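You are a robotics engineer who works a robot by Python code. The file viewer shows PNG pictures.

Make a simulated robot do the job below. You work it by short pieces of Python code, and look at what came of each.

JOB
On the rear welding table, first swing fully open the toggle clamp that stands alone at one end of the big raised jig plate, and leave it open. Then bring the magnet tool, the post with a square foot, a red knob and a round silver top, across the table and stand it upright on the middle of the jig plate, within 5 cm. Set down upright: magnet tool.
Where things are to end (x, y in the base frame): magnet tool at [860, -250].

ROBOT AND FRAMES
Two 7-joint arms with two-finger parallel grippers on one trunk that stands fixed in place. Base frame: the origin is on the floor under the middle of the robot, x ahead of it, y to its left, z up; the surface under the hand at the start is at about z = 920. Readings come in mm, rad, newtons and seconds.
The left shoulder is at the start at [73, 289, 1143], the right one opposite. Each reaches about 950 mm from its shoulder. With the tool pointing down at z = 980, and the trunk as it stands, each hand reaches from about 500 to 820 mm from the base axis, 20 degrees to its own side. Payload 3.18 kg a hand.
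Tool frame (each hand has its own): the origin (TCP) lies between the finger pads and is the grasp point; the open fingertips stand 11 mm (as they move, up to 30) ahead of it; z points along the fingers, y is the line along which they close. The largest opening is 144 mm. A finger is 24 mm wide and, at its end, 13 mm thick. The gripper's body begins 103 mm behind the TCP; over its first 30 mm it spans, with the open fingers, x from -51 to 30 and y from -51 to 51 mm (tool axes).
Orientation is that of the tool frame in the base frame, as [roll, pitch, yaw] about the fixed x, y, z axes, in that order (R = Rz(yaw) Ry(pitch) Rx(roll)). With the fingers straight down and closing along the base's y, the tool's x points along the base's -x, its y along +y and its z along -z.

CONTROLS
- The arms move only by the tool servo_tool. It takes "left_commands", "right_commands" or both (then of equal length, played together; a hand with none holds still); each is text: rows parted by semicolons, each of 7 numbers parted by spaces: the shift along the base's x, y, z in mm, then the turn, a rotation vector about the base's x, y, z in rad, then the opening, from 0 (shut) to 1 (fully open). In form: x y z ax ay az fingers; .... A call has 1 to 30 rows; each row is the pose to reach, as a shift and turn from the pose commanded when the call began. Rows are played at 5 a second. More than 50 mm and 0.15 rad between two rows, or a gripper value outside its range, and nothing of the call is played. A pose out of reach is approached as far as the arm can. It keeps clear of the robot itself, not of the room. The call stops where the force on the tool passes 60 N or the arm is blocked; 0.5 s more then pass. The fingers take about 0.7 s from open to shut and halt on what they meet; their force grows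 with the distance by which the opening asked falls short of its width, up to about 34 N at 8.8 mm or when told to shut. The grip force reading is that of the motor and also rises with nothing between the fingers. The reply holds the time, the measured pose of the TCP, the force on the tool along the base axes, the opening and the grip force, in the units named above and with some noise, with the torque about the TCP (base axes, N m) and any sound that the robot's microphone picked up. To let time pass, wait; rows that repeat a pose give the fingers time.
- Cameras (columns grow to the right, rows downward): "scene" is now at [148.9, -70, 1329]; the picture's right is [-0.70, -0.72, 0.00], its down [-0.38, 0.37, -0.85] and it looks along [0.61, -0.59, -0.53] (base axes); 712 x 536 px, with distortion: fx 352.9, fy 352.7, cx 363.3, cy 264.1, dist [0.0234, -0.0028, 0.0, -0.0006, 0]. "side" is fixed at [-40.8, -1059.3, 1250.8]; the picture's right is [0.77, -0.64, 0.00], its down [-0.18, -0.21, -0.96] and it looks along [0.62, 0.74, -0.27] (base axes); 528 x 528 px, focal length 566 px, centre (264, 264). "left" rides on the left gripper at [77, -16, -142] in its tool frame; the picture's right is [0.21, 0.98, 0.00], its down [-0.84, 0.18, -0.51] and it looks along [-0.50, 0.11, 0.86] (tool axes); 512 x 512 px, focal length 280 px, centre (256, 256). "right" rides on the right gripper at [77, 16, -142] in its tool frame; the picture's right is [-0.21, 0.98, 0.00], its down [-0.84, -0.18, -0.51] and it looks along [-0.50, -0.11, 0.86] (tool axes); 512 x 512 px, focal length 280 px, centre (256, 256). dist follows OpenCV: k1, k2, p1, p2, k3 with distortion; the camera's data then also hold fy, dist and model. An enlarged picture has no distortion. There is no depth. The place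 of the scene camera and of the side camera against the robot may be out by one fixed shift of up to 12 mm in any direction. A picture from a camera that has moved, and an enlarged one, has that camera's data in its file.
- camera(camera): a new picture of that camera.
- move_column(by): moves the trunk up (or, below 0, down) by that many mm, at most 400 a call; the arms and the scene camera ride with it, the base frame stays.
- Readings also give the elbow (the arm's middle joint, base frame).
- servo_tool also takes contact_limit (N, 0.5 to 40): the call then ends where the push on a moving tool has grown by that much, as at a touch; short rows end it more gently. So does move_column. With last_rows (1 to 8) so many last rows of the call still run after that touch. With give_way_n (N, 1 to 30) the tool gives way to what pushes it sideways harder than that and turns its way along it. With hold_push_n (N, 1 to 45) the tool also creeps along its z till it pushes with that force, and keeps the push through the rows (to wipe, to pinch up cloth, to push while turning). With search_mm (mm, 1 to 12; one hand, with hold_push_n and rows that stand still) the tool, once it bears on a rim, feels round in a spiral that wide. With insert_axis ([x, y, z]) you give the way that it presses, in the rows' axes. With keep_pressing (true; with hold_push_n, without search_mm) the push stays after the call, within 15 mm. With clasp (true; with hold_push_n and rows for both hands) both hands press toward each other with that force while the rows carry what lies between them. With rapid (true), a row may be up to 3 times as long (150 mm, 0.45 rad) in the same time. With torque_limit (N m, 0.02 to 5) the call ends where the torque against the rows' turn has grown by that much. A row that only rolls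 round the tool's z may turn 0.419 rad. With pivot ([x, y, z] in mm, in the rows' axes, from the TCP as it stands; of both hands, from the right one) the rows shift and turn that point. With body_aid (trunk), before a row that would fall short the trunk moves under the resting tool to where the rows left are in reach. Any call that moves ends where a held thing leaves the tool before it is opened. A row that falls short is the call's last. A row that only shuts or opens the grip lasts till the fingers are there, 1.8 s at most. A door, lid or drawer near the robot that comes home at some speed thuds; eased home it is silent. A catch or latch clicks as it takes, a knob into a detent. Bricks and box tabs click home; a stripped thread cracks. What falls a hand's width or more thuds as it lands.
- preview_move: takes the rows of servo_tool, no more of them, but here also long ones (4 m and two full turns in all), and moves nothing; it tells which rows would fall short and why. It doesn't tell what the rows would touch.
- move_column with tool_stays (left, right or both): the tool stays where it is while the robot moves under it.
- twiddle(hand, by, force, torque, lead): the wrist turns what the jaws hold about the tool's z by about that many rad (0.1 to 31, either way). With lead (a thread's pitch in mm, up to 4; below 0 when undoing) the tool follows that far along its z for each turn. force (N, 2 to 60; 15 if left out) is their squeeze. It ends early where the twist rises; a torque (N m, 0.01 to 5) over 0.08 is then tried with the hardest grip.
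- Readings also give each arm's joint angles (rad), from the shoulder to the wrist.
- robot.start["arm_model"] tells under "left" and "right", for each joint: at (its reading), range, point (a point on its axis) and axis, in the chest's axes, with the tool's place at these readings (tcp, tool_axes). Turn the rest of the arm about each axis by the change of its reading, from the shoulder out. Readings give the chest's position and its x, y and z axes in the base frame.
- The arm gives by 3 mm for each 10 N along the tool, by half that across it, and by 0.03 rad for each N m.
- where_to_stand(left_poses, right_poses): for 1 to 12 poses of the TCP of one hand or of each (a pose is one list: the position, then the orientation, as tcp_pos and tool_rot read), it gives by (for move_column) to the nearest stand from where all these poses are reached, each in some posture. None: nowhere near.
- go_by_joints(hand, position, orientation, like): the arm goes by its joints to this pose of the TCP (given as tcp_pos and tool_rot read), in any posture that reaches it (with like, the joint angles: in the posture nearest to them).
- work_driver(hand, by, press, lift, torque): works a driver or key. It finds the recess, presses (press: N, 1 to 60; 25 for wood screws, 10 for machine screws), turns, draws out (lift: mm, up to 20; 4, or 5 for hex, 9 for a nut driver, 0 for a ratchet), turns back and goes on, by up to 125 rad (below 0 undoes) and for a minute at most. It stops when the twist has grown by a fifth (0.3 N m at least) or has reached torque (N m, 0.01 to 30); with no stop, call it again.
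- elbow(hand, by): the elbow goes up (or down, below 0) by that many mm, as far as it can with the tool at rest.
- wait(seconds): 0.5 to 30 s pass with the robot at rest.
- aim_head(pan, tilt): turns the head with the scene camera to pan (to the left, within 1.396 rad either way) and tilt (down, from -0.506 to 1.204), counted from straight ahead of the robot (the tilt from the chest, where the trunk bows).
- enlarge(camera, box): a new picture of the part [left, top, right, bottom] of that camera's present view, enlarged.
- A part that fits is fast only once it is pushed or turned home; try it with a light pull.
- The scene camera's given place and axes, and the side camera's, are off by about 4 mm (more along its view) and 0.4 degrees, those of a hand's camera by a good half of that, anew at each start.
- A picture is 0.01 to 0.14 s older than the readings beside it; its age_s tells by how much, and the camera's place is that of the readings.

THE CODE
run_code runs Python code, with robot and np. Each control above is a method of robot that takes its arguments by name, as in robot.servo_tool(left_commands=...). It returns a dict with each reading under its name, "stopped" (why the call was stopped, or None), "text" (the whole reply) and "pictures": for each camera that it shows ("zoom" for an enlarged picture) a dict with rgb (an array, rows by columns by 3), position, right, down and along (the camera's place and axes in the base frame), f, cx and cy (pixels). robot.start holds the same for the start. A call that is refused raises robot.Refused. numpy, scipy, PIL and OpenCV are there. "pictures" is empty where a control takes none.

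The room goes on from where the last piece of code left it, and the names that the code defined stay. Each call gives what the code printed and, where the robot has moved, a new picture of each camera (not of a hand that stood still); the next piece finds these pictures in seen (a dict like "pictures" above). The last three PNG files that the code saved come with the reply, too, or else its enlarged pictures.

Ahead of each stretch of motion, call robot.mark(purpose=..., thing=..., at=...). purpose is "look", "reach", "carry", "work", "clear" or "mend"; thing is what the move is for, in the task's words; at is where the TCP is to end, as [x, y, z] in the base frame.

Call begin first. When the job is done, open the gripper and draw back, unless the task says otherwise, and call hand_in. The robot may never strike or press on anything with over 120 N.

Request:
begin()

```text
The code runs in /workdir/runs/start0.
clock: 0.0
left_tcp_pos: [415.7, -59.2, 1194.9]
left_tool_rot: [-3.14, 0.001, -3.141]
left_force: [-0.3, 0.2, -0.2]
left_ft_torque: [0.01, 0.0, 0.01]
left_opening: 143.9
left_grasp_force: 0.1
left_joint angles: [2.393, 0.023, -1.55, 1.41, -1.592, 2.107, -2.417]
left_elbow: [349.8, 266.6, 1381.3]
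right_tcp_pos: [447.3, -471.7, 1261.1]
right_tool_rot: [-3.142, -0.001, 3.14]
right_force: [0.1, -0.9, 0.2]
right_ft_torque: [-0.01, 0.01, 0.0]
right_opening: 143.6
right_grasp_force: 0.0
right_joint angles: [-0.131, 2.241, 0.716, 1.487, -1.918, 2.536, 2.506]
right_elbow: [154.3, -560.4, 1373.6]
trunk travel left (down, up): [-225.0, 144.0]
chest position: [52.5, -0.7, 1145.9]
chest axes: [[0.9938, -0.0002, -0.1115], [0.0002, 1.0, 0.0], [0.1115, 0.0, 0.9938]]
head pan, tilt: [-0.77, 0.564]
at 0 s; pictures: scene, right, left, side
```

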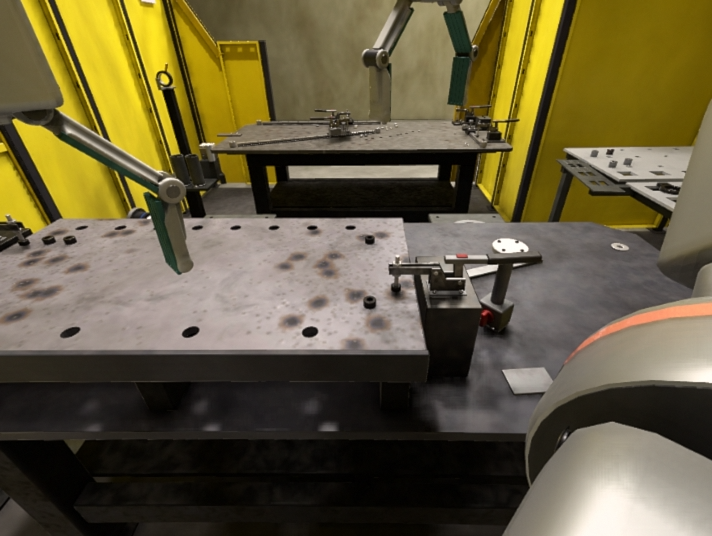

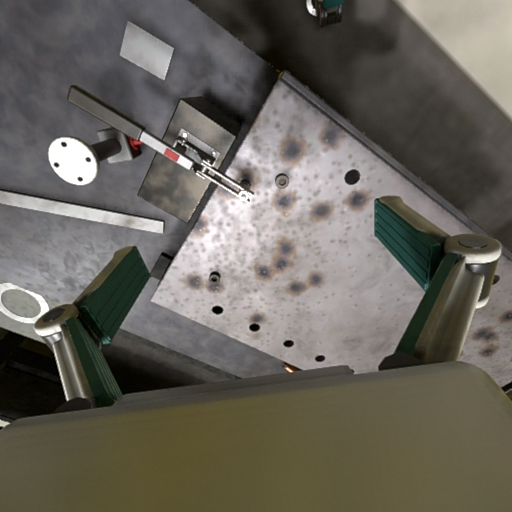

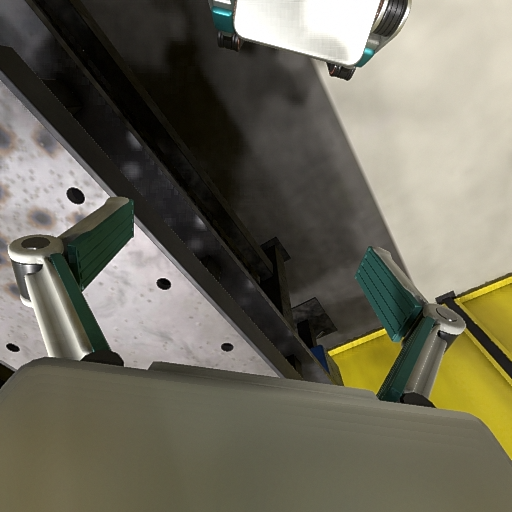

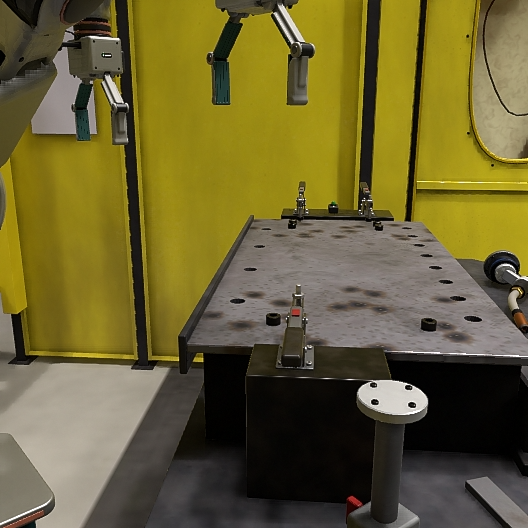

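```python
import numpy as np, cv2
from PIL import Image
S=robot.start
print(S.keys())
for k,p in S['pictures'].items():
    print(k,{a:(b if a!='rgb' else b.shape) for a,b in p.items()})
print(S['arm_model'])
Z={}
Z['s1']=robot.enlarge(camera='scene',box=[375,215,555,350])['pictures']['zoom']
Z['r1']=robot.enlarge(camera='right',box=[30,60,270,300])['pictures']['zoom']
Z['d1']=robot.enlarge(camera='side',box=[230,260,460,528])['pictures']['zoom']
for k,p in Z.items():
    print(k,{a:(b if a!='rgb' else b.shape) for a,b in p.items()})
```

```text
dict_keys(['stopped', 'text', 'clock', 'left_tcp_pos', 'left_tool_rot', 'left_force', 'left_ft_torque', 'left_opening', 'left_grasp_force', 'left_joint angles', 'left_elbow', 'right_tcp_pos', 'right_tool_rot', 'right_force', 'right_ft_torque', 'right_opening', 'right_grasp_force', 'right_joint angles', 'right_elbow', 'trunk travel left (down, up)', 'chest position', 'chest axes', 'head pan, tilt', 'pictures', 'arm_model'])
scene {'position': array([ 148.9,  -70. , 1329. ]), 'right': array([-0.6963, -0.7177,  0.    ]), 'down': array([-0.3836,  0.3722, -0.8452]), 'along': array([ 0.6066, -0.5885, -0.5345]), 'f': 352.9, 'cx': 363.3, 'cy': 264.1, 'fy': 352.7, 'dist': array([ 0.0234, -0.0028,  0.    , -0.0006,  0.    ]), 'model': 'radial', 'age_s': 0.036, 'rgb': (536, 712, 3)}
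right {'position': array([ 370.2, -456.9, 1404.7]), 'right': array([ 2.101e-01,  9.776e-01, -4.000e-04]), 'down': array([ 0.8427, -0.181 ,  0.507 ]), 'along': array([ 0.4957, -0.1069, -0.8619]), 'f': 279.8, 'cx': 256.0, 'cy': 256.0, 'age_s': 0.022, 'rgb': (512, 512, 3)}
left {'position': array([ 337. ,  -73.7, 1337.6]), 'right': array([-0.2087,  0.9779, -0.0012]), 'down': array([0.8428, 0.1804, 0.5071]), 'along': array([ 0.4962,  0.1048, -0.8619]), 'f': 279.8, 'cx': 256.0, 'cy': 256.0, 'age_s': 0.045, 'rgb': (512, 512, 3)}
side {'position': array([  -40.8, -1059.3,  1250.8]), 'right': array([ 0.7658, -0.6431,  0.    ]), 'down': array([-0.1753, -0.2087, -0.9621]), 'along': array([ 0.6188,  0.7368, -0.2725]), 'f': 566.4, 'cx': 264.0, 'cy': 264.0, 'age_s': 0.082, 'rgb': (528, 528, 3)}
{'left': {'at': [2.39267, 0.02286, -1.55055, 1.41023, -1.59139, 2.10679, -2.41711], 'range': [[-1.15192, 2.96706], [-0.40143, 2.56563], [-2.56563, 2.56563], [0.03491, 2.51327], [-2.86234, 2.86234], [-2.86234, 2.86234], [-3.00197, 3.00197]], 'point': [[20.0, 215.6, 0.0], [20.0, 288.6, 0.0], [94.3, 291.1, 80.0], [267.8, 265.6, 267.5], [300.6, 165.6, 305.8], [325.6, -59.0, 339.4], [331.7, -59.1, 284.7]], 'axis': [[0.0, -1.0, 0.0], [-0.7325, 0.0, 0.6808], [-0.6806, -0.0228, -0.7323], [0.7326, -0.0202, -0.6803], [-0.1095, 0.983, -0.1471], [0.5138, 0.6499, 0.5601], [-0.1115, 0.0013, 0.9938]], 'slides': [False, False, False, False, False, False, False], 'tcp': [353.6, -59.3, 89.9], 'tool_axes': [[-0.9938, -0.0014, -0.1115], [-0.0012, 1.0, -0.0014], [0.1115, -0.0013, -0.9938]]}, 'right': {'at': [-0.13142, 2.24135, 0.71558, 1.4865, -1.91777, 2.53614, 2.50542], 'range': [[-1.15192, 2.96706], [-0.40143, 2.56563], [-2.56563, 2.56563], [0.03491, 2.51327], [-2.86234, 2.86234], [-2.86234, 2.86234], [-3.00197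, 3.00197]], 'point': [[20.0, -215.6, 0.0], [20.0, -288.6, 0.0], [28.9, -374.2, 67.3], [75.2, -561.0, 237.1], [163.7, -549.9, 304.8], [350.9, -472.2, 410.1], [357.0, -472.2, 355.5]], 'axis': [[0.0, -1.0, 0.0], [-0.9914, 0.0, 0.131], [0.0814, -0.7835, 0.616], [-0.573, 0.4689, 0.6721], [0.8195, 0.3403, 0.4611], [0.5684, 0.6958, -0.439], [0.1119, 0.0005, -0.9937]], 'slides': [False, False, False, False, False, False, False], 'tcp': [379.0, -472.1, 160.7], 'tool_axes': [[-0.9937, 0.0018, -0.1119], [0.0018, 1.0, 0.0007], [0.1119, 0.0005, -0.9937]]}}
s1 {'position': array([ 148.9,  -70. , 1329. ]), 'right': array([-0.6963, -0.7177,  0.    ]), 'down': array([-0.3836,  0.3722, -0.8452]), 'along': array([ 0.6066, -0.5885, -0.5345]), 'f': 1404.8, 'cx': -46.8, 'cy': 196.1, 'age_s': 0.036, 'rgb': (539, 712, 3)}
r1 {'position': array([ 370.2, -456.9, 1404.7]), 'right': array([ 2.101e-01,  9.776e-01, -4.000e-04]), 'down': array([ 0.8427, -0.181 ,  0.507 ]), 'along': array([ 0.4957, -0.1069, -0.8619]), 'f': 596.8, 'cx': 482.1, 'cy': 418.1, 'age_s': 0.022, 'rgb': (512, 512, 3)}
d1 {'position': array([  -40.8, -1059.3,  1250.8]), 'right': array([ 0.7658, -0.6431,  0.    ]), 'down': array([-0.1753, -0.2087, -0.9621]), 'along': array([ 0.6188,  0.7368, -0.2725]), 'f': 1115.9, 'cx': 104.4, 'cy': 7.9, 'age_s': 0.082, 'rgb': (528, 528, 3)}
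at 0 s; pictures: 002_zoom.png, 003_zoom.png, 004_zoom.png
```

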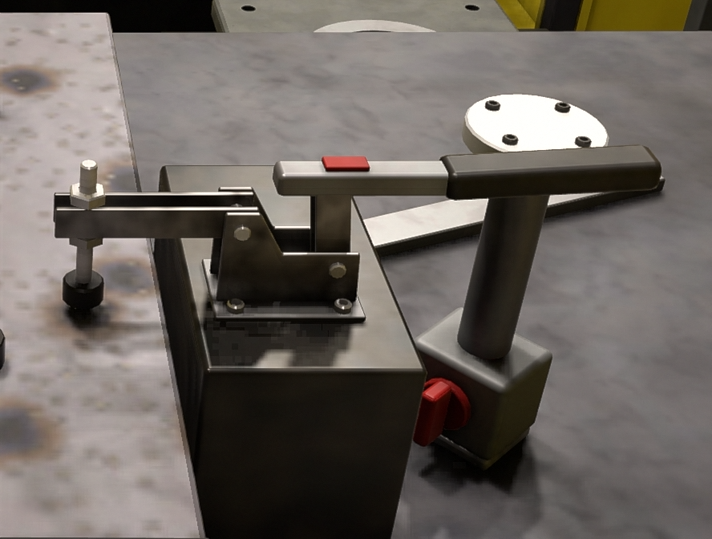

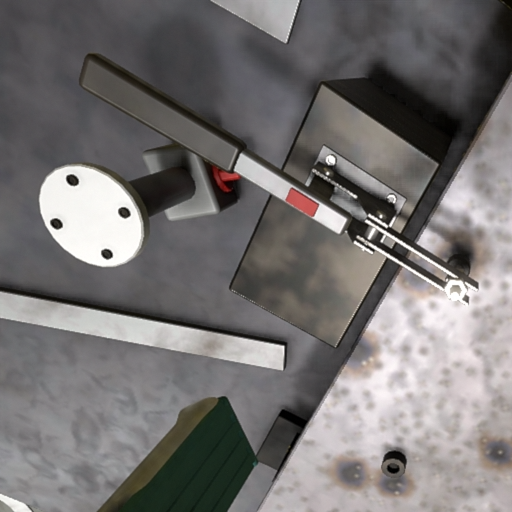

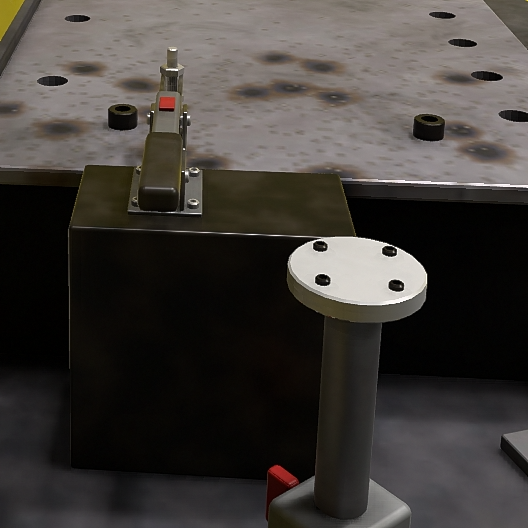

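```python
def ray(p,u,v):
    if 'dist' in p and p.get('dist') is not None:
        K=np.array([[p['f'],0,p['cx']],[0,p.get('fy',p['f']),p['cy']],[0,0,1]])
        x,y=cv2.undistortPoints(np.array([[[u,v]]],float),K,np.array(p['dist']))[0,0]
    else:
        x=(u-p['cx'])/p['f']; y=(v-p['cy'])/p['f']
    d=p['along']+x*p['right']+y*p['down']
    return np.array(p['position'],float),d/np.linalg.norm(d)
def tri(*obs):
    A=np.zeros((3,3));b=np.zeros(3);rs=[]
    for p,u,v in obs:
        o,d=ray(p,u,v);M=np.eye(3)-np.outer(d,d);A+=M;b+=M@o;rs.append((o,M))
    X=np.linalg.solve(A,b)
    return X.round(1),[round(float(np.linalg.norm(M@(X-o))),1) for o,M in rs]
def onz(p,u,v,z):
    o,d=ray(p,u,v);return (o+d*(z-o[2])/d[2]).round(1)
def proj(p,X):
    r=np.array(X,float)-p['position'];x=r@p['right']/(r@p['along']);y=r@p['down']/(r@p['along'])
    if p.get('dist') is not None:
        k=p['dist'];r2=x*x+y*y;s=1+k[0]*r2+k[1]*r2*r2
        x,y=x*s+2*k[2]*x*y+k[3]*(r2+2*x*x),y*s+k[2]*(r2+2*y*y)+2*k[3]*x*y
    return np.array([p['cx']+p['f']*x,p['cy']+p.get('fy',p['f'])*y])
Z['s2']=robot.enlarge(camera='scene',box=[382,235,492,318])['pictures']['zoom']
Z['r2']=robot.enlarge(camera='right',box=[145,110,265,230])['pictures']['zoom']
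Z['d2']=robot.enlarge(camera='side',box=[250,278,346,374])['pictures']['zoom']
print(tri((Z['s1'],346,163),(Z['r1'],302,202),(Z['d1'],167,103)),'red')
for a,b,c in [((492,104),(71,180),(320,245)),]:
    pass
```

```text
(array([ 417.1, -581.8, 1001.5]), [2.4, 5.0, 4.1]) red
at 0 s; pictures: 005_zoom.png, 006_zoom.png, 007_zoom.png
```

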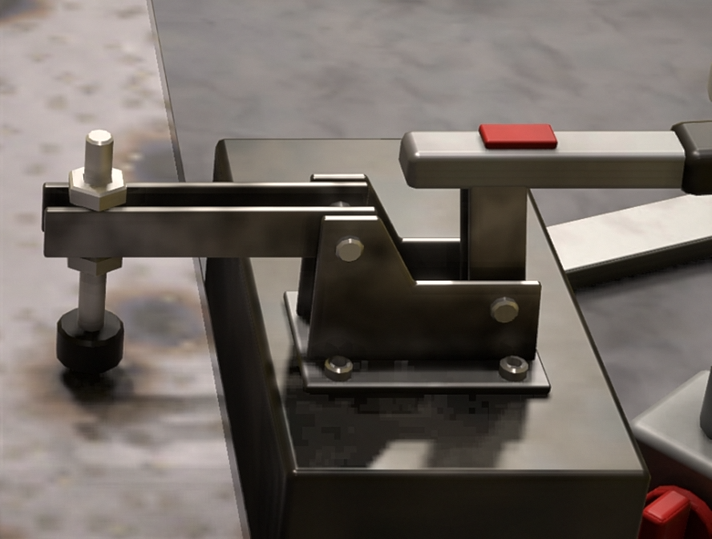

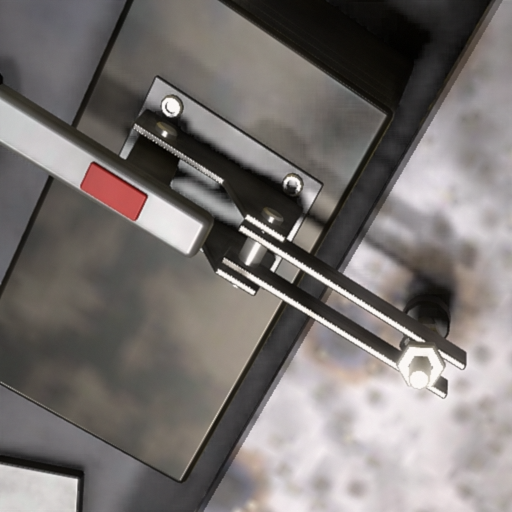

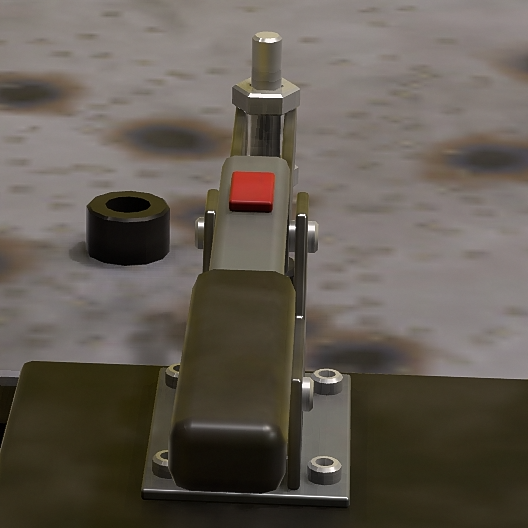

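```python
from scipy.optimize import least_squares
from scipy.spatial.transform import Rotation as Rot
P0=S['pictures']
Z['s0']=P0['scene'];Z['r0']=P0['right'];Z['d0']=P0['side'];Z['l0']=P0['left']
obs={
'red':[('s2',518,134),('r2',113,191),('d2',252,187)],
'spin':[('s2',99,136),('r2',419,378),('d2',266,37)],
'scr_rear':[('s2',513,364),('r2',171,104)],
'scr_front':[('s2',338,364),('r2',293,182)],
'hpiv':[('s2',505,309),('r2',164,129)],
'apiv':[('s2',349,249),('r2',270,215),('d2',198,236)],
'blk_nr':[('s1',422,371),('r1',323,82),('d1',70,227)],
'blk_nf':[('s1',207,368),('r1',439,163),('d1',86,165)],
'blk_ff':[('s1',163,166),('r1',336,347),('d1',339,174)],
'm1':[('s1',492,104),('d1',389,250),('r1',107,254)],
'm2':[('s1',510,138),('d1',320,245),('r1',124,212)],
'm3':[('s1',562,106),('d1',396,285),('r1',56,223)],
'm4':[('s1',583,141),('d1',322,279),('r1',72,180)],
'bushA':[('s0',369.5,299),('r0',282,180),('d2',128,204)],
'bushB':[('s0',370,237.5),('r1',394,462),('d1',428,119)],
'hole1':[('s0',310,332),('r0',352,177),('d1',52,80),('l0',75,196)][:3],
}
for k,o in obs.items():
    print(k,tri(*[(Z[c],u,v) for c,u,v in o]))
def adj(p,dp):
    q=dict(p);R=Rot.from_rotvec(dp[3:]).as_matrix()
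    q['position']=p['position']+dp[:3]
    for a in('right','down','along'):q[a]=R@p[a]
    return q
def BA(obs,fam=lambda c:c[0],sig={'s':(7,0.007),'d':(7,0.007),'r':(2.0,0.004),'l':(2.0,0.004)}):
    fams=list(sig);keys=list(obs)
    X0=np.array([tri(*[(Z[c],u,v) for c,u,v in obs[k]])[0] for k in keys])
    def f(x):
        dp={a:x[6*i:6*i+6] for i,a in enumerate(fams)};X=x[6*len(fams):].reshape(-1,3);r=[]
        for k,Xk in zip(keys,X):
            for c,u,v in obs[k]:
                r+=list((proj(adj(Z[c],dp[fam(c)]),Xk)-[u,v])/(1.0 if c[1]=='0' else 1.5))
        for a in fams:r+=list(dp[a][:3]/sig[a][0])+list(dp[a][3:]/sig[a][1])
        return np.array(r)
    s=least_squares(f,np.r_[np.zeros(6*len(fams)),X0.ravel()],x_scale='jac')
    dp={a:s.x[6*i:6*i+6] for i,a in enumerate(fams)}
    return dp,dict(zip(keys,s.x[6*len(fams):].reshape(-1,3))),np.sqrt(np.mean(s.fun**2))
dp,X,rms=BA(obs)
np.set_printoptions(suppress=True,precision=3,linewidth=150)
print(rms,dp)
for k in X:print(k,X[k].round(1))
```

```text
red (array([ 417.2, -581.7, 1001.8]), [2.5, 5.1, 4.1])
spin (array([ 499.4, -499.6,  999.8]), [2.8, 5.5, 4.3])
scr_rear (array([ 404.7, -577.7,  928.7]), [1.2, 1.2])
scr_front (array([ 440.6, -541.7,  928.1]), [1.2, 1.2])
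hpiv (array([ 410.9, -578.9,  944.5]), [1.1, 1.1])
apiv (array([ 439.8, -540.1,  971.6]), [2.8, 5.8, 4.7])
blk_nr (array([ 353.4, -562.8,  928.4]), [2.2, 4.9, 4.1])
blk_nf (array([ 421.2, -496. ,  928.3]), [2.7, 5.6, 4.5])
blk_ff (array([ 545.7, -619.4,  928.8]), [2.6, 4.9, 3.3])
m1 (array([ 425.7, -746.8,  965.1]), [1.3, 4.3, 4.7])
m2 (array([ 401.3, -719.8,  965. ]), [1.4, 4.1, 4.6])
m3 (array([ 398. , -771.2,  965.1]), [1.1, 4.2, 4.4])
m4 (array([ 373.8, -744. ,  965. ]), [1.2, 4.3, 4.9])
bushA (array([ 505.4, -436.1,  932. ]), [3.5, 5.1, 3.2])
bushB (array([ 671.6, -603.7,  932.9]), [3.2, 4.4, 2.2])
hole1 (array([ 528. , -315.4,  916.7]), [3.2, 6.1, 4.5])
0.37199827497396126 {'s': array([ 1.513, -6.973, -0.774,  0.003, -0.001, -0.001]), 'd': array([ 4.933, -8.086,  0.212, -0.003,  0.003, -0.   ]), 'r': array([-0.526,  1.229,  0.046,  0.001, -0.001, -0.002]), 'l': array([-0.,  0., -0., -0.,  0.,  0.])}
red [ 419.3 -586.5  998.3]
spin [ 502.  -504.1  996.3]
scr_rear [ 403.  -575.9  932.2]
scr_front [ 438.4 -540.3  932. ]
hpiv [ 409.1 -577.2  947.8]
apiv [ 442.  -544.4  968. ]
blk_nr [ 355.2 -566.9  925. ]
blk_nf [ 423.4 -500.   925. ]
blk_ff [ 548.4 -624.9  924.4]
m1 [ 427.5 -752.9  961. ]
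m2 [ 403.  -725.6  961. ]
m3 [ 399.6 -777.4  961.2]
m4 [ 375.3 -749.8  961.1]
bushA [ 508.8 -440.8  928.7]
bushB [ 675.4 -609.6  928.2]
hole1 [ 530.8 -319.3  913.9]
at 0 s; pictures: none, as the robot has not moved
```

```python
Z['s3']=robot.enlarge(camera='scene',box=[450,225,560,340])['pictures']['zoom']
Z['r3']=robot.enlarge(camera='right',box=[40,75,160,195])['pictures']['zoom']
Z['d3']=robot.enlarge(camera='side',box=[275,170,405,240])['pictures']['zoom']
```

```text
at 0 s; pictures: 008_zoom.png, 009_zoom.png, 010_zoom.png
```

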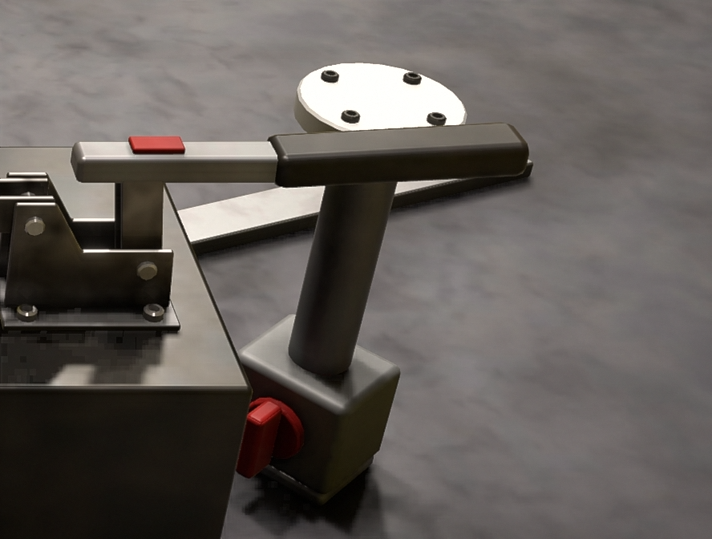

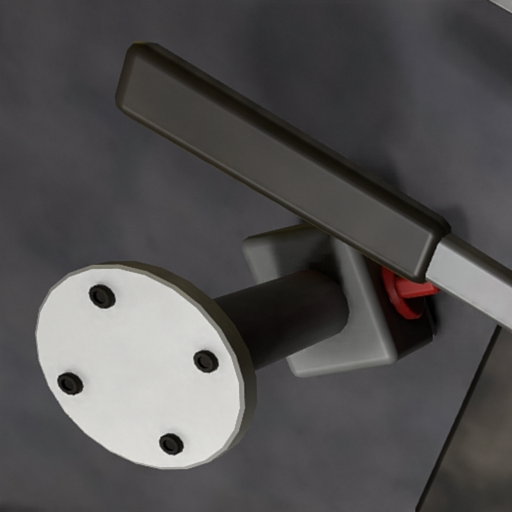

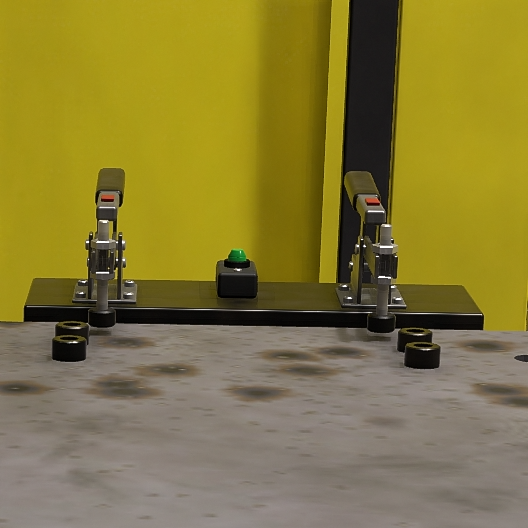

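```python
U=np.array([1,1,0])/2**.5;V=np.array([1,-1,0])/2**.5;ZZ=np.array([0,0,1.])
def uv(X):X=np.array(X,float);return np.array([X@U,X@V,X[2]]).round(1)
def W(u,v,z):return u*U+v*V+z*ZZ
C=lambda c:adj(Z[c],dp[c[0]])
def onplane(p,u,v,n,d0):
    o,d=ray(p,u,v);return o+d*(d0-o@n)/(d@n)
def T(*o):
    X,e=tri(*[(C(c),a,b) for c,a,b in o]);return X,uv(X),e
print('grip end top centre',T(('s3',517,131),('r3',127,76),('d2',228,424)))
print('grip start top centre',T(('s3',279,141),('r3',430,254),('d2',243,272)))
for n,(a,b) in dict(endtop=(526,141),endbot=(524,175),sttop=(281,153),stbot=(281,186),nose=(76,160),nosebot=(80,181)).items():
    print(n,uv(onplane(C('s3'),a,b,V,700)))
# width at grip
for a,b in [(170,450),(288,450)]:print('w',uv(onplane(C('d2'),a,b,U,-262)))
# magnet
print('foot corner',T(('s3',340,408),('r3',333,232)))
print('foot corner2',T(('s3',241,356),('r3',393,360)))
print('foot corner3',T(('s3',398,370),('r3',246,241)))
print('foot corner4',T(('s3',292,316),('r3',298,374)))
mc=np.mean([X[k] for k in('m1','m2','m3','m4')],0);print(mc,uv(mc))
for a,b in [(288,270),(427,277),(323,330),(381,330),(315,505),(369,505),(357,305),(357,322)]:
    print(a,b,uv(onplane(C('d1'),a,b,U,uv(mc)[0])))
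print('disc edge',[uv(onz(C('r3'),a,b,957)) for a,b in [(37,340),(110,266),(243,405),(175,468)]])
fc=T(('s3',340,408),('r3',333,232))[0]
o,d=ray(C('s3'),324,504);t=((fc-o)[:2]@d[:2])/(d[:2]@d[:2]);print('foot bottom',o+t*d)
# plate corners
for n,(c,a,b) in dict(nr=('d0',186,345),nl=('d0',250,219),fl=('d0',421,222),s_nr=('s0',424,349),s_fr=('s0',402,218),s_fl=('s0',62,219)).items():
    print(n,uv(onz(C(c),a,b,916)))
print('target',uv([860,-250,916]),proj(C('s0'),[860,-250,916]),proj(C('d0'),[860,-250,916]))
print('holes',T(('s0',191,332),('d0',250,269)),T(('s0',70,332),('d0',259,245)))
```

```text
grip end top centre (array([ 322.7, -682.2, 1003.9]), array([-254.2,  710.6, 1003.9]), [0.7, 1.1, 0.7])
grip start top centre (array([ 386.1, -618.9,  997.9]), array([-164.6,  710.6,  997.9]), [1.5, 1.4, 1.0])
endtop [-253.1  700.  1006.5]
endbot [-256.4  700.   991.4]
sttop [-162.4  700.  1000.6]
stbot [-165.1  700.   985.8]
nose [-85.3 700.  997.1]
nosebot [-87.9 700.  987.6]
w [-262.   701.1 1001.9]
w [-262.   722.6 1002.7]
foot corner (array([ 376.3, -733.5,  804.5]), array([-252.6,  784.7,  804.5]), [1.1, 1.1])
foot corner2 (array([ 432.4, -732. ,  805.9]), array([-211.8,  823.4,  805.9]), [1.7, 1.7])
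foot corner3 (array([ 369.5, -772.9,  809.8]), array([-285.2,  807.8,  809.8]), [0.9, 0.9])
foot corner4 (array([ 429.3, -778.2,  808.2]), array([-246.7,  853.8,  808.2]), [0.8, 0.8])
[ 401.336 -751.431  961.083] [-247.6  815.1  961.1]
288 270 [-247.6  779.8  956. ]
427 277 [-247.6  851.6  955.4]
323 330 [-247.6  799.9  921.2]
381 330 [-247.6  830.2  922.9]
315 505 [-247.6  801.3  809.9]
369 505 [-247.6  831.   812.1]
357 305 [-247.6  816.8  937.1]
357 322 [-247.6  817.4  927. ]
disc edge [array([-282.2,  825.5,  957. ]), array([-266.4,  786.1,  957. ]), array([-213.2,  808.4,  957. ]), array([-227.8,  845.7,  957. ])]
foot bottom [ 373.085 -734.588  743.08 ]
nr [-46.9 553.5 916. ]
nl [854.5 545.5 916. ]
fl [ 852.8 1040.6  916. ]
s_nr [-37.3 560.9 916. ]
s_fr [ -40.9 1046.7  916. ]
s_fl [ 874.3 1028.3  916. ]
target [431.3 784.9 916. ] [188.858 269.543] [336.889 259.115]
holes (array([ 672. , -177.9,  912.3]), array([349.4, 601. , 912.3]), [0.8, 0.8]) (array([813.6, -35.6, 913.1]), array([550.1, 600.5, 913.1]), [1.5, 1.5])
at 0 s; pictures: none, as the robot has not moved
```

```python
def Rm(rpy):return Rot.from_euler('xyz',rpy).as_matrix()
def rpy(R):return Rot.from_matrix(R).as_euler('xyz')
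def Rh(al):
    z=np.sin(al)*U-np.cos(al)*ZZ;y=-V;return np.c_[np.cross(y,z),y,z]
def Rg(head,be):
    d=np.array([np.cos(head),np.sin(head),0]);z=np.cos(be)*d-np.sin(be)*ZZ;x=-np.sin(be)*d-np.cos(be)*ZZ
    return np.c_[x,np.cross(z,x),z]
def rows(poses,p0,R0):
    out=[]
    for p,R,o in poses:
        rv=Rot.from_matrix(R@R0.T).as_rotvec();d=np.array(p)-p0
        out.append(' '.join(['%.2f'%a for a in d]+['%.4f'%a for a in rv]+['%.3f'%o]))
    return '; '.join(out)
D=np.radians
p0=np.array(S['right_tcp_pos']);R0=Rm(S['right_tool_rot'])
PIV=W(-119,711,948);G=W(-228,711,995)
def arc(p,R,th):
    Q=Rot.from_rotvec(-V*th).as_matrix();return PIV+Q@(p-PIV),Q@R
for al in (20,30,40):
  for hd,be in((-35,40),):
    Rgr=Rh(D(al));pg=G-5*Rgr[:,2]
    ps=[(pg-80*Rgr[:,2],Rgr,.45),(pg,Rgr,.45)]+[(*arc(pg,Rgr,D(t)),0.45) for t in(20,40,60,75,90)]
    print(al,robot.preview_move(right_commands=rows(ps,p0,R0))['text'])
for hd,be in((-45,45),(-35,40),(-30,35),(-45,30)):
    Rq=Rg(D(hd),D(be));pm=np.array([401.3,-751.4,890])
    Re=Rg(D(10),D(be))
    ps=[(pm-100*Rq[:,2],Rq,.6),(pm,Rq,.6),(pm+[0,0,120],Rq,.6),(pm+[0,0,250],Rq,.6),([650,-520,1140],Rg(D(-20),D(be)),.6),([860,-250,1110],Re,.6),([860,-250,1060],Re,.6)]
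    print(hd,be,robot.preview_move(right_commands=rows(ps,p0,R0))['text'])
```

```text
20 right hand would fall short: row 7 (row 7: joint 2, 6 at its end (1 is at the shoulder); short by 11.0 mm and 0.087 rad; another posture of the arm reaches the last pose; with body_aid the robot looks for a place from which the rows are in reach)
30 every row is in reach
40 every row is in reach
-45 45 right hand would fall short: row 1, 2, 3, 4, 5, 6, 7 (row 1: joint 5, 7 at its end (1 is at the shoulder); short by 89.0 mm and 0.262 rad; another posture of the arm reaches the last pose; with body_aid the robot looks for a place from which the rows are in reach)
-35 40 right hand would fall short: row 5, 6, 7 (row 5: joint 5, 7 at its end (1 is at the shoulder); short by 220.0 mm and 0.157 rad; another posture of the arm reaches the last pose; with body_aid the robot looks for a place from which the rows are in reach)
-30 35 right hand would fall short: row 5, 6, 7 (row 5: joint 5, 7 at its end (1 is at the shoulder); short by 207.0 mm and 0.105 rad; another posture of the arm reaches the last pose; with body_aid the robot looks for a place from which the rows are in reach)
-45 30 right hand would fall short: row 1, 2, 3, 4, 5, 6, 7 (row 1: joint 5, 7 at its end (1 is at the shoulder); short by 133.0 mm and 0.436 rad; another posture of the arm reaches the last pose; with body_aid the robot looks for a place from which the rows are in reach)
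at 0 s; pictures: scene, side
```

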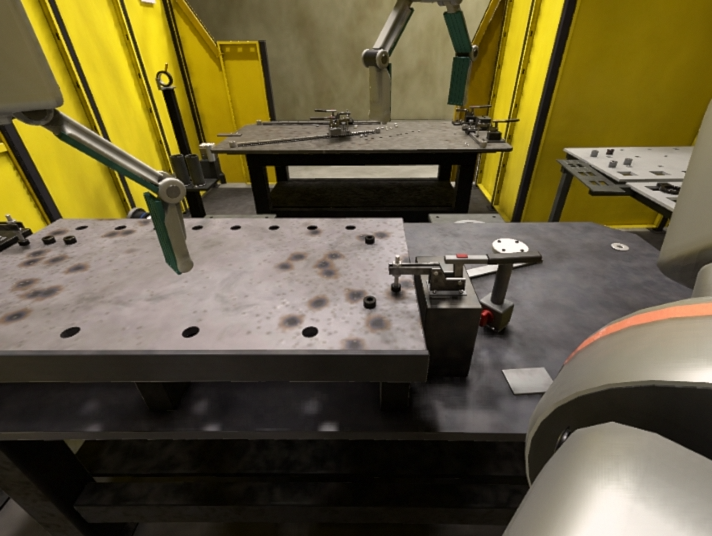

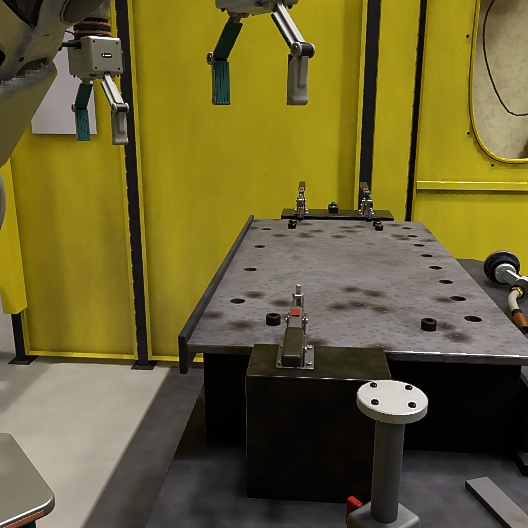

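```python
AM=S['arm_model']['right']
q0=np.array(AM['at']);QR=np.array(AM['range']);AP=np.array(AM['point']);AX=np.array(AM['axis']);AX/=np.linalg.norm(AX,axis=1)[:,None]
CH=(np.array(S['chest position']),np.array(S['chest axes']).T)
def fk(q,ch=None,full=False):
    cp,cR=ch or CH
    R=np.eye(3);t=np.zeros(3);pts=[];axs=[]
    for i in range(7):
        pts.append(cp+cR@(R@AP[i]+t));axs.append(cR@R@AX[i])
        Ri=Rot.from_rotvec(AX[i]*(q[i]-q0[i])).as_matrix();ti=AP[i]-Ri@AP[i]
        t=R@ti+t;R=R@Ri
    p=cp+cR@(R@np.array(AM['tcp'])+t);Rt=cR@R@np.array(AM['tool_axes']).T
    return (p,Rt,np.array(pts),np.array(axs)) if full else (p,Rt)
print(fk(q0),p0,R0)
def ik(p,R,q,ch=None,it=60,center=0.0):
    q=np.array(q,float)
    for k in range(it):
        pp,Rt,pts,axs=fk(q,ch,True)
        e=np.r_[(p-pp)/300,Rot.from_matrix(R@Rt.T).as_rotvec()]
        J=np.r_[np.cross(axs,pp-pts).T/300,axs.T]
        Ji=J.T@np.linalg.inv(J@J.T+1e-4*np.eye(6))
        m=np.minimum(q-QR[:,0],QR[:,1]-q);sg=np.where(q-QR[:,0]<QR[:,1]-q,1,-1)
        g=sg*np.maximum(0,0.6-m)*center
        dq=Ji@e+(np.eye(7)-Ji@J)@g
        n=np.abs(dq).max()
        if n>0.3:dq*=0.3/n
        q=np.clip(q+dq,QR[:,0],QR[:,1])
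        if n<1e-4:break
    return q,np.linalg.norm(e[:3])*300,np.linalg.norm(e[3:])
def interp(ps,dl=25,da=0.08):
    out=[]
    for (a,Ra),(b,Rb) in zip(ps[:-1],ps[1:]):
        a=np.array(a,float);b=np.array(b,float)
        rv=Rot.from_matrix(Rb@Ra.T).as_rotvec();n=int(max(1,np.ceil(np.linalg.norm(b-a)/dl),np.ceil(np.linalg.norm(rv)/da)))
        out+=[(a+(b-a)*k/n,Rot.from_rotvec(rv*k/n).as_matrix()@Ra,k==n) for k in range(1,n+1)]
    return out
def follow(ps,q,ch=None,verbose=True):
    worst=0;mm=9
    for p,R,key in interp(ps):
        q,e1,e2=ik(p,R,q,ch,it=8,center=0.15);worst=max(worst,e1+300*e2)
        mm=min(mm,np.minimum(q-QR[:,0],QR[:,1]-q).min())
        if key and verbose:
            pts=fk(q,ch,True)[2];print(np.round(p),q.round(2),round(e1,1),round(e2,3),'elb',pts[3].round(),'wr',pts[5].round())
    return q,worst,mm
Rgr=Rh(D(30));pg=G-5*Rgr[:,2]
qa,_,_=follow([(p0,R0),(pg-80*Rgr[:,2],Rgr),(pg,Rgr)]+[arc(pg,Rgr,D(t)) for t in(20,40,60,75)],q0)
pm=np.array([401.3,-751.4,890])
def allsol(p,R,n=40,ch=None):
    rng=np.random.default_rng(0);sol=[]
    for k in range(n):
        q,e1,e2=ik(p,R,rng.uniform(QR[:,0],QR[:,1]),ch,it=100,center=0.3)
        if e1<1 and e2<0.01 and not any(np.abs(q-s).max()<0.4 for s in sol):sol.append(q)
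    return sol
for nm,p,R in [('pick',pm,Rg(D(-35),D(40))),('place',np.array([860,-250,1060.]),Rg(D(10),D(40)))]:
    for flip in(0,1):
        RR=R@np.diag([-1,-1,1]) if flip else R
        print(nm,flip)
        for s in allsol(p,RR):print('  ',s.round(2),fk(s,None,True)[2][3].round())
```

```text
(array([ 446.974, -472.876, 1263.345]), array([[-1.   ,  0.002,  0.   ],
       [ 0.002,  1.   ,  0.   ],
       [-0.   ,  0.   , -1.   ]])) [ 447.3 -471.7 1261.1] [[-1.     0.002 -0.001]
 [ 0.002  1.     0.   ]
 [ 0.001  0.    -1.   ]]
[ 311. -694. 1069.] [ 1.46  2.04 -1.08  1.59 -1.64  2.    1.37] 0.0 0.0 elb [ -60. -627. 1189.] wr [ 223. -783. 1286.]
[ 340. -666.  999.] [ 1.59  2.02 -1.33  1.72 -1.6   1.77  1.53] 0.0 0.0 elb [ -58. -630. 1163.] wr [ 251. -755. 1217.]
[ 357. -649. 1034.] [ 1.34  1.86 -0.94  1.8  -2.01  2.12  1.64] 0.0 0.0 elb [   4. -645. 1188.] wr [ 326. -679. 1282.]
[ 382. -624. 1059.] [ 0.31  1.82  0.05  1.8  -2.31  2.43  1.64] 0.0 0.0 elb [  86. -642. 1238.] wr [ 412. -593. 1306.]
[ 411. -595. 1070.] [-0.24  2.17  0.3   1.74 -2.14  2.35  1.78] 0.0 0.0 elb [ 174. -584. 1334.] wr [ 499. -506. 1288.]
[ 433. -572. 1069.] [-0.48  2.39  0.35  1.65 -2.17  2.45  1.76] 0.0 0.0 elb [ 250. -529. 1354.] wr [ 559. -447. 1246.]
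pick 0
   [ 2.13  0.32  2.06  2.1  -0.31 -1.39 -1.83] [ 382. -431. 1277.]
   [-0.91  0.92  1.05  2.1  -2.71  1.11 -2.73] [ -90. -595. 1027.]
   [ 1.78  2.11 -1.9   2.1  -2.69  0.89 -2.37] [ -86. -617. 1117.]
   [ 1.54  2.07 -1.77  2.1   0.83 -0.79  1.37] [ -75. -623. 1159.]
   [ 0.48  0.22  1.19  2.1   0.97 -2.12  0.18] [ 210. -396.  822.]
   [-0.43  2.49 -0.95  2.1  -0.45 -0.87 -2.61] [ 228. -531. 1370.]
   [0.92 0.09 1.42 2.1  2.29 2.18 1.34] [ 336. -354.  899.]
   [-0.49  0.73  0.96  2.1   1.11 -1.41  0.8 ] [ -56. -552.  925.]
   [2.03 0.27 2.02 2.1  2.03 1.49 0.58] [ 400. -415. 1247.]
   [ 0.59  2.11 -1.24  2.1   0.28 -0.55  2.16] [   8. -617. 1291.]
   [ 1.37  0.08  1.68  2.1   0.27 -2.   -0.84] [ 414. -351. 1031.]
   [ 1.03  2.06 -1.48  2.1   0.6  -0.63  1.72] [ -40. -625. 1234.]
   [ 0.06  0.42  1.02  2.1   1.1  -1.86  0.49] [  73. -462.  822.]
pick 1
   [-0.7   0.84  0.99  2.1  -2.76  1.25  0.21] [ -79. -577.  977.]
   [-0.35  0.66  0.95  2.1   1.12 -1.53 -2.41] [ -32. -532.  891.]
   [ 1.32  0.08  1.64  2.1   0.33 -2.04  2.37] [ 408. -349. 1012.]
   [ 0.47  2.13 -1.18  2.1   0.18 -0.54 -0.83] [  25. -613. 1306.]
   [ 1.76  0.17  1.89  2.1   2.03  1.73 -2.41] [ 426. -379. 1160.]
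   [2.95 0.78 2.17 2.1  2.41 0.71 2.96] [ 160. -563. 1369.]
   [ 1.8   2.11 -1.91  2.1  -2.69  0.89  0.76] [ -87. -617. 1114.]
   [ 0.91  0.1   1.41  2.1   2.29  2.18 -1.79] [ 334. -355.  897.]
   [ 1.72  0.15  1.87  2.1  -0.03 -1.76  1.84] [ 427. -375. 1148.]
   [ 0.08  2.25 -1.03  2.1   2.65  0.59  2.6 ] [  96. -590. 1350.]
   [ 1.11  2.06 -1.53  2.1   0.65 -0.65 -1.49] [ -47. -626. 1222.]
place 0
   [ 2.07  0.54 -2.03  1.26 -1.92  0.8  -2.63] [ 380. -452. 1253.]
   [ 1.41  0.45 -0.8   1.26  1.19 -1.5   0.81] [ 404. -426. 1072.]
   [ 1.24  0.2  -0.31  1.26  0.92 -1.72  0.63] [ 410. -351. 1018.]
   [ 2.03  0.55 -1.97  1.26  1.61 -0.84  0.94] [ 382. -456. 1243.]
place 1
   [ 1.3   0.32 -0.53  1.26  1.05 -1.63 -2.42] [ 408. -389. 1038.]
   [ 1.8   0.59 -1.56  1.26 -2.26  1.08  0.34] [ 390. -466. 1183.]
   [ 2.03  0.55 -1.97  1.26 -1.97  0.84  0.49] [ 382. -456. 1243.]
   [ 1.22 -0.14  0.19  1.26  2.52  1.81 -0.83] [ 410. -243. 1011.]
   [ 1.5   0.51 -0.99  1.26  1.27 -1.39 -2.29] [ 400. -444. 1100.]
at 0 s; pictures: none, as the robot has not moved
```

```python
FL=np.diag([-1.,-1,1])
def Rf(h,b):return Rg(D(h),D(b))@FL
Rgr=Rh(D(30));pg=G-5*Rgr[:,2]
pe,Re_=arc(pg,Rgr,D(60))
base=[(pg-80*Rgr[:,2],Rgr),(pg,Rgr)]+[arc(pg,Rgr,D(t)) for t in(20,40,60)]+[(pe-60*Re_[:,2]+[0,0,20],Re_)]
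for hd,be in((-45,45),(-35,45),(-25,45),(-35,40),(-45,50),(-35,50),(-20,40)):
    Rq=Rf(hd,be);pm=np.array([401.3,-751.4,885]);Re=Rf(5,be)
    ps=base+[(W(-270,730,1130),Rf(hd+(-20),65)),(pm-110*Rq[:,2],Rq),(pm,Rq),(pm+[0,0,120],Rq),(pm+[0,0,250],Rq),(np.array([650,-500,1135.]),Rf(-20,be)),(np.array([860,-250,1110.]),Re),(np.array([860,-250,1055.]),Re),(np.array([860,-250,1055.])-110*Re[:,2],Re)]
    q,w,mm=follow([(p0,R0)]+ps,q0,verbose=(hd,be)==(-35,45))
    print(hd,be,round(w,1),round(mm,2),robot.preview_move(right_commands=rows([(p,R,.5) for p,R in ps],p0,R0))['text'])
```

```text
-45 45 113.6 0.0 right hand would fall short: row 13 (row 13: the arm is stretched; short by 210.0 mm and 3.752 rad; another posture of the arm reaches the last pose; with body_aid the robot looks for a place from which the rows are in reach)
[ 311. -694. 1069.] [ 1.46  2.04 -1.08  1.59 -1.64  2.    1.37] 0.0 0.0 elb [ -60. -627. 1189.] wr [ 223. -783. 1286.]
[ 340. -666.  999.] [ 1.59  2.02 -1.33  1.72 -1.6   1.77  1.53] 0.0 0.0 elb [ -58. -630. 1163.] wr [ 251. -755. 1217.]
[ 357. -649. 1034.] [ 1.34  1.86 -0.94  1.8  -2.01  2.12  1.64] 0.0 0.0 elb [   4. -645. 1188.] wr [ 326. -679. 1282.]
[ 382. -624. 1059.] [ 0.31  1.82  0.05  1.8  -2.31  2.43  1.64] 0.0 0.0 elb [  86. -642. 1238.] wr [ 412. -593. 1306.]
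[ 411. -595. 1070.] [-0.24  2.17  0.3   1.74 -2.14  2.35  1.78] 0.0 0.0 elb [ 174. -584. 1334.] wr [ 499. -506. 1288.]
[ 432. -574. 1142.] [-0.24  2.34  0.33  1.59 -2.07  2.45  1.63] 0.0 0.0 elb [ 189. -544. 1378.] wr [ 521. -485. 1360.]
[ 325. -707. 1130.] [ 1.17  2.07 -0.65  1.98 -2.2   2.02  0.3 ] 0.0 0.0 elb [ -53. -618. 1243.] wr [ 265. -620. 1358.]
[ 338. -707.  963.] [ 1.71  2.29 -1.59  2.32 -2.43  1.14  0.49] 0.0 0.0 elb [-144. -583. 1137.] wr [ 192. -605. 1140.]
[ 401. -751.  885.] [ 1.66  2.06 -1.8   2.07 -2.56  0.91  0.72] 0.0 0.0 elb [ -72. -625. 1140.] wr [ 256. -650. 1063.]
[ 401. -751. 1005.] [ 1.53  2.09 -1.38  2.09 -2.3   1.14  0.46] 0.0 0.0 elb [ -80. -620. 1172.] wr [ 256. -650. 1183.]
[ 401. -751. 1135.] [ 1.5   2.01 -0.97  1.98 -2.22  1.54  0.17] 0.0 0.0 elb [ -56. -629. 1185.] wr [ 256. -650. 1313.]
[ 650. -500. 1135.] [ 1.82  1.19 -1.26  1.86 -2.64  1.86  0.35] 0.0 0.0 elb [ 231. -617. 1176.] wr [ 483. -439. 1313.]
[ 860. -250. 1110.] [ 1.94  0.49 -1.63  1.11 -2.17  1.25  0.27] 0.0 0.0 elb [ 397. -434. 1229.] wr [ 683. -265. 1288.]
[ 860. -250. 1055.] [ 1.86  0.52 -1.64  1.17 -2.22  1.17  0.36] 0.0 0.0 elb [ 398. -444. 1202.] wr [ 683. -265. 1233.]
[ 783. -257. 1133.] [ 2.04  0.67 -1.65  1.48 -2.23  1.36  0.42] 0.0 0.0 elb [ 358. -492. 1247.] wr [ 606. -272. 1310.]
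-35 45 0.1 0.17 right hand would fall short: row 13 (row 13: the arm is stretched; short by 210.0 mm and 3.752 rad; another posture of the arm reaches the last pose; with body_aid the robot looks for a place from which the rows are in reach)
-25 45 0.1 0.21 right hand would fall short: row 13 (row 13: the arm is stretched; short by 210.0 mm and 3.752 rad; another posture of the arm reaches the last pose; with body_aid the robot looks for a place from which the rows are in reach)
-35 40 0.1 0.14 right hand would fall short: row 13 (row 13: the arm is stretched; short by 210.0 mm and 3.77 rad; another posture of the arm reaches the last pose; with body_aid the robot looks for a place from which the rows are in reach)
-45 50 153.0 0.0 right hand would fall short: row 13 (row 13: the arm is stretched; short by 209.0 mm and 3.735 rad; another posture of the arm reaches the last pose; with body_aid the robot looks for a place from which the rows are in reach)
-35 50 0.1 0.19 right hand would fall short: row 13 (row 13: the arm is stretched; short by 210.0 mm and 3.752 rad; another posture of the arm reaches the last pose; with body_aid the robot looks for a place from which the rows are in reach)
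-20 40 0.1 0.12 right hand would fall short: row 13 (row 13: the arm is stretched; short by 210.0 mm and 3.77 rad; another posture of the arm reaches the last pose; with body_aid the robot looks for a place from which the rows are in reach)
at 0 s; pictures: scene, side
```

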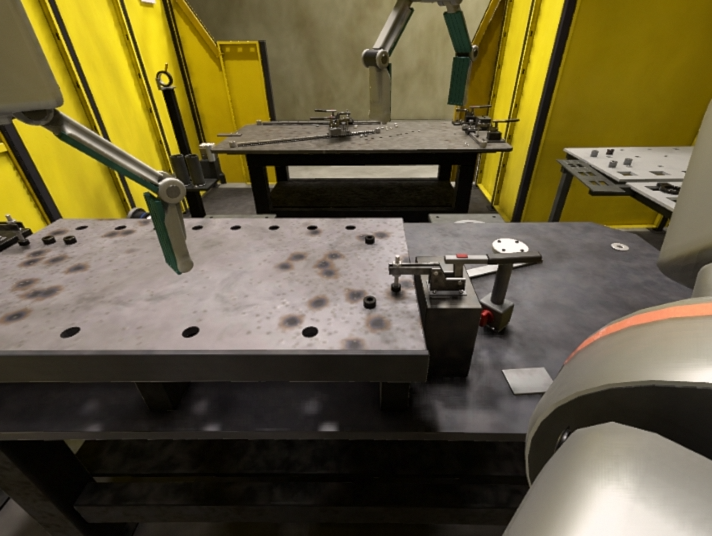

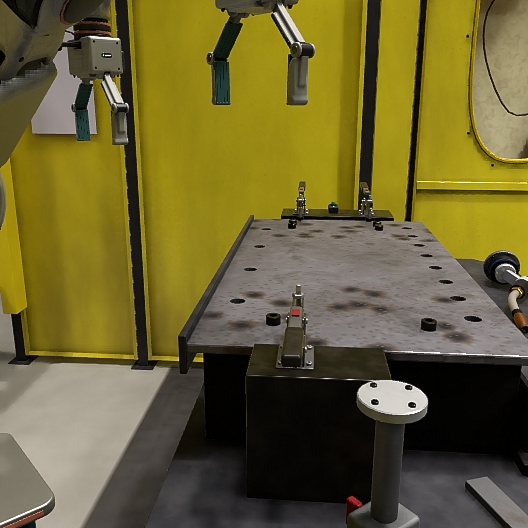

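```python
from scipy.spatial.transform import Slerp
from scipy.special import comb
CMD={'p':p0.copy(),'R':R0.copy(),'o':1.0}
def ease(n,a=0.25):
    t=np.linspace(0,1,401);v=np.minimum(1,np.minimum(t/a,(1-t)/a));v=np.sin(v*np.pi/2)+0.08;s=np.cumsum(v);s=(s-s[0])/(s[-1]-s[0])
    return np.interp(np.arange(1,n+1)/n,t,s)
def bez(ctrl):
    c=np.array(ctrl,float);m=len(c)-1;t=np.linspace(0,1,400)
    P=sum(comb(m,k)*(t**k*(1-t)**(m-k))[:,None]*c[k] for k in range(m+1))
    L=np.r_[0,np.cumsum(np.linalg.norm(np.diff(P,axis=0),axis=1))]
    return (lambda s:np.array([np.interp(s*L[-1],L,P[:,j]) for j in range(3)])),L[-1]
def path(ctrl,R1,o1,n,rs=(0,1),os_=(0,1)):
    f,L=bez([CMD['p']]+list(ctrl));sl=Slerp([0,1],Rot.from_matrix([CMD['R'],R1]));out=[]
    for s in ease(n):
        a=np.clip((s-rs[0])/(rs[1]-rs[0]),0,1);b=np.clip((s-os_[0])/(os_[1]-os_[0]),0,1)
        out.append((f(s),sl(a).as_matrix(),CMD['o']+(o1-CMD['o'])*b))
    return out
def steps(ps):
    pp=[(CMD['p'],CMD['R'],0)]+ps
    return max(np.linalg.norm(b[0]-a[0]) for a,b in zip(pp,pp[1:])),max(Rot.from_matrix(b[1]@a[1].T).magnitude() for a,b in zip(pp,pp[1:]))
def show(r):
    print('stopped',r['stopped']);print(r['text'])
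def go(ps,**k):
    r=robot.servo_tool(right_commands=rows(ps,CMD['p'],CMD['R']),**k)
    if r['stopped'] is None and 'give_way_n' not in k:
        CMD.update(p=np.array(ps[-1][0],float),R=ps[-1][1],o=ps[-1][2])
    else:
        CMD.update(p=np.array(r['right_tcp_pos']),R=Rm(r['right_tool_rot']),o=ps[-1][2])
    show(r);return r
Rgr=Rh(D(30));pg=G-5*Rgr[:,2];pre=pg-70*Rgr[:,2]
ps=path([pre-80*Rgr[:,2]+[20,30,0],pre],Rgr,0.42,13)
print(steps(ps),robot.preview_move(right_commands=rows(ps,CMD['p'],CMD['R']))['text'])
robot.mark(purpose='reach',thing='toggle clamp handle',at=[float(a) for a in pg.round()])
r=go(ps)
```

```text
(np.float64(30.950919631878598), 0.0867545931705374) every row is in reach
stopped None
clock: 3.5
left_tcp_pos: [413.8, -59.9, 1195.6]
left_tool_rot: [-3.14, 0.001, 3.14]
left_force: [0.2, 0.5, -1.1]
left_ft_torque: [-0.01, 0.0, 0.01]
left_opening: 143.9
left_grasp_force: 0.1
left_joint angles: [2.398, 0.023, -1.55, 1.408, -1.592, 2.11, -2.419]
left_elbow: [349.1, 263.2, 1380.2]
right_tcp_pos: [315.4, -689.8, 1062.8]
right_tool_rot: [3.135, 0.525, -2.359]
right_force: [-0.4, 0.0, 0.6]
right_ft_torque: [-0.04, 0.02, 0.01]
right_opening: 60.6
right_grasp_force: 0.0
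right_joint angles: [1.581, 2.011, -1.141, 1.6, -1.723, 2.063, 1.379]
right_elbow: [-51.8, -630.9, 1166.0]
right joints allow a turn about the tool's z of: [1.571, -4.363]
trunk travel left (down, up): [-225.0, 144.0]
chest position: [52.6, 0.2, 1143.7]
chest axes: [[0.9935, 0.0, -0.114], [0.0, 1.0, 0.0], [0.114, 0.0, 0.9935]]
head pan, tilt: [-0.77, 0.564]
at 4 s; pictures: scene, right, side
```

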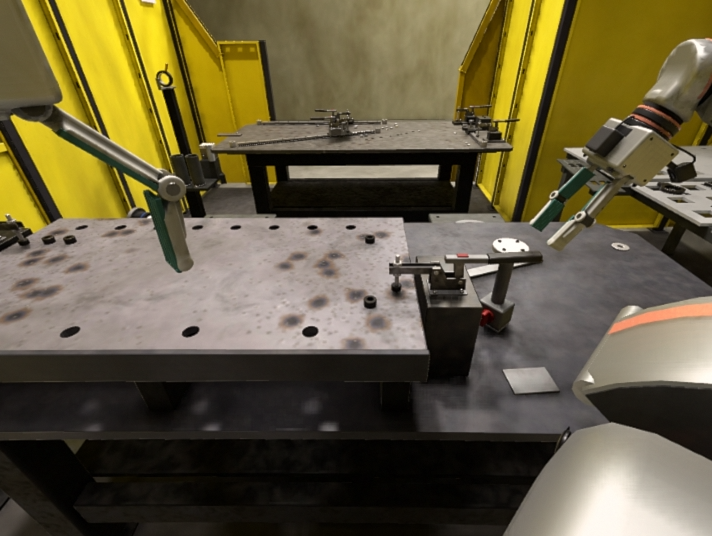

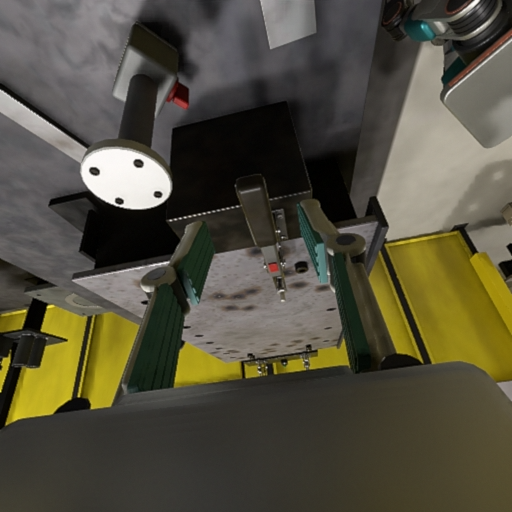

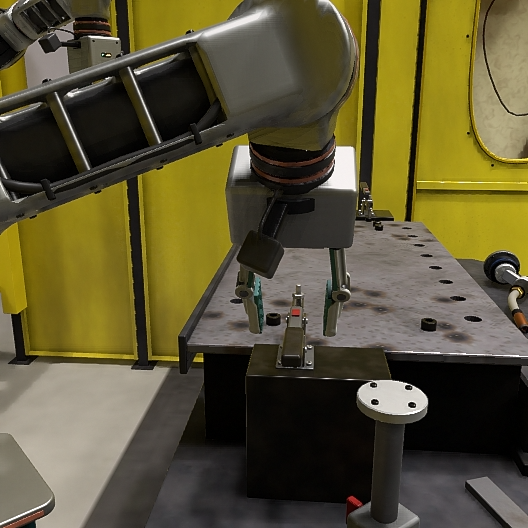

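```python
Z['h0']=seen['right']
Z['h1']=robot.enlarge(camera='right',box=[190,160,340,310])['pictures']['zoom']
Z['h2']=robot.enlarge(camera='right',box=[40,15,240,215])['pictures']['zoom']
for c,keys in (('h1',['red','spin','blk_nr','bushA']),('h2',['m1','m2','m3','m4'])):
    for k in keys:print(c,k,proj(Z[c],X[k]).round(1))
print(proj(Z['h1'],W(-254.2,710.6,1003.9)),proj(Z['h1'],W(-164.6,710.6,998)))
```

```text
h1 red [286.  356.5]
h1 spin [318.3 470.3]
h1 blk_nr [415.   95.3]
h1 bushA [383.1 368.5]
h2 m1 [206.1 470.3]
h2 m2 [304.7 452.9]
h2 m3 [142.5 392.5]
h2 m4 [255.6 372.4]
[210.768  91.978] [267.829 285.161]
at 4 s; pictures: 030_zoom.png, 031_zoom.png
```

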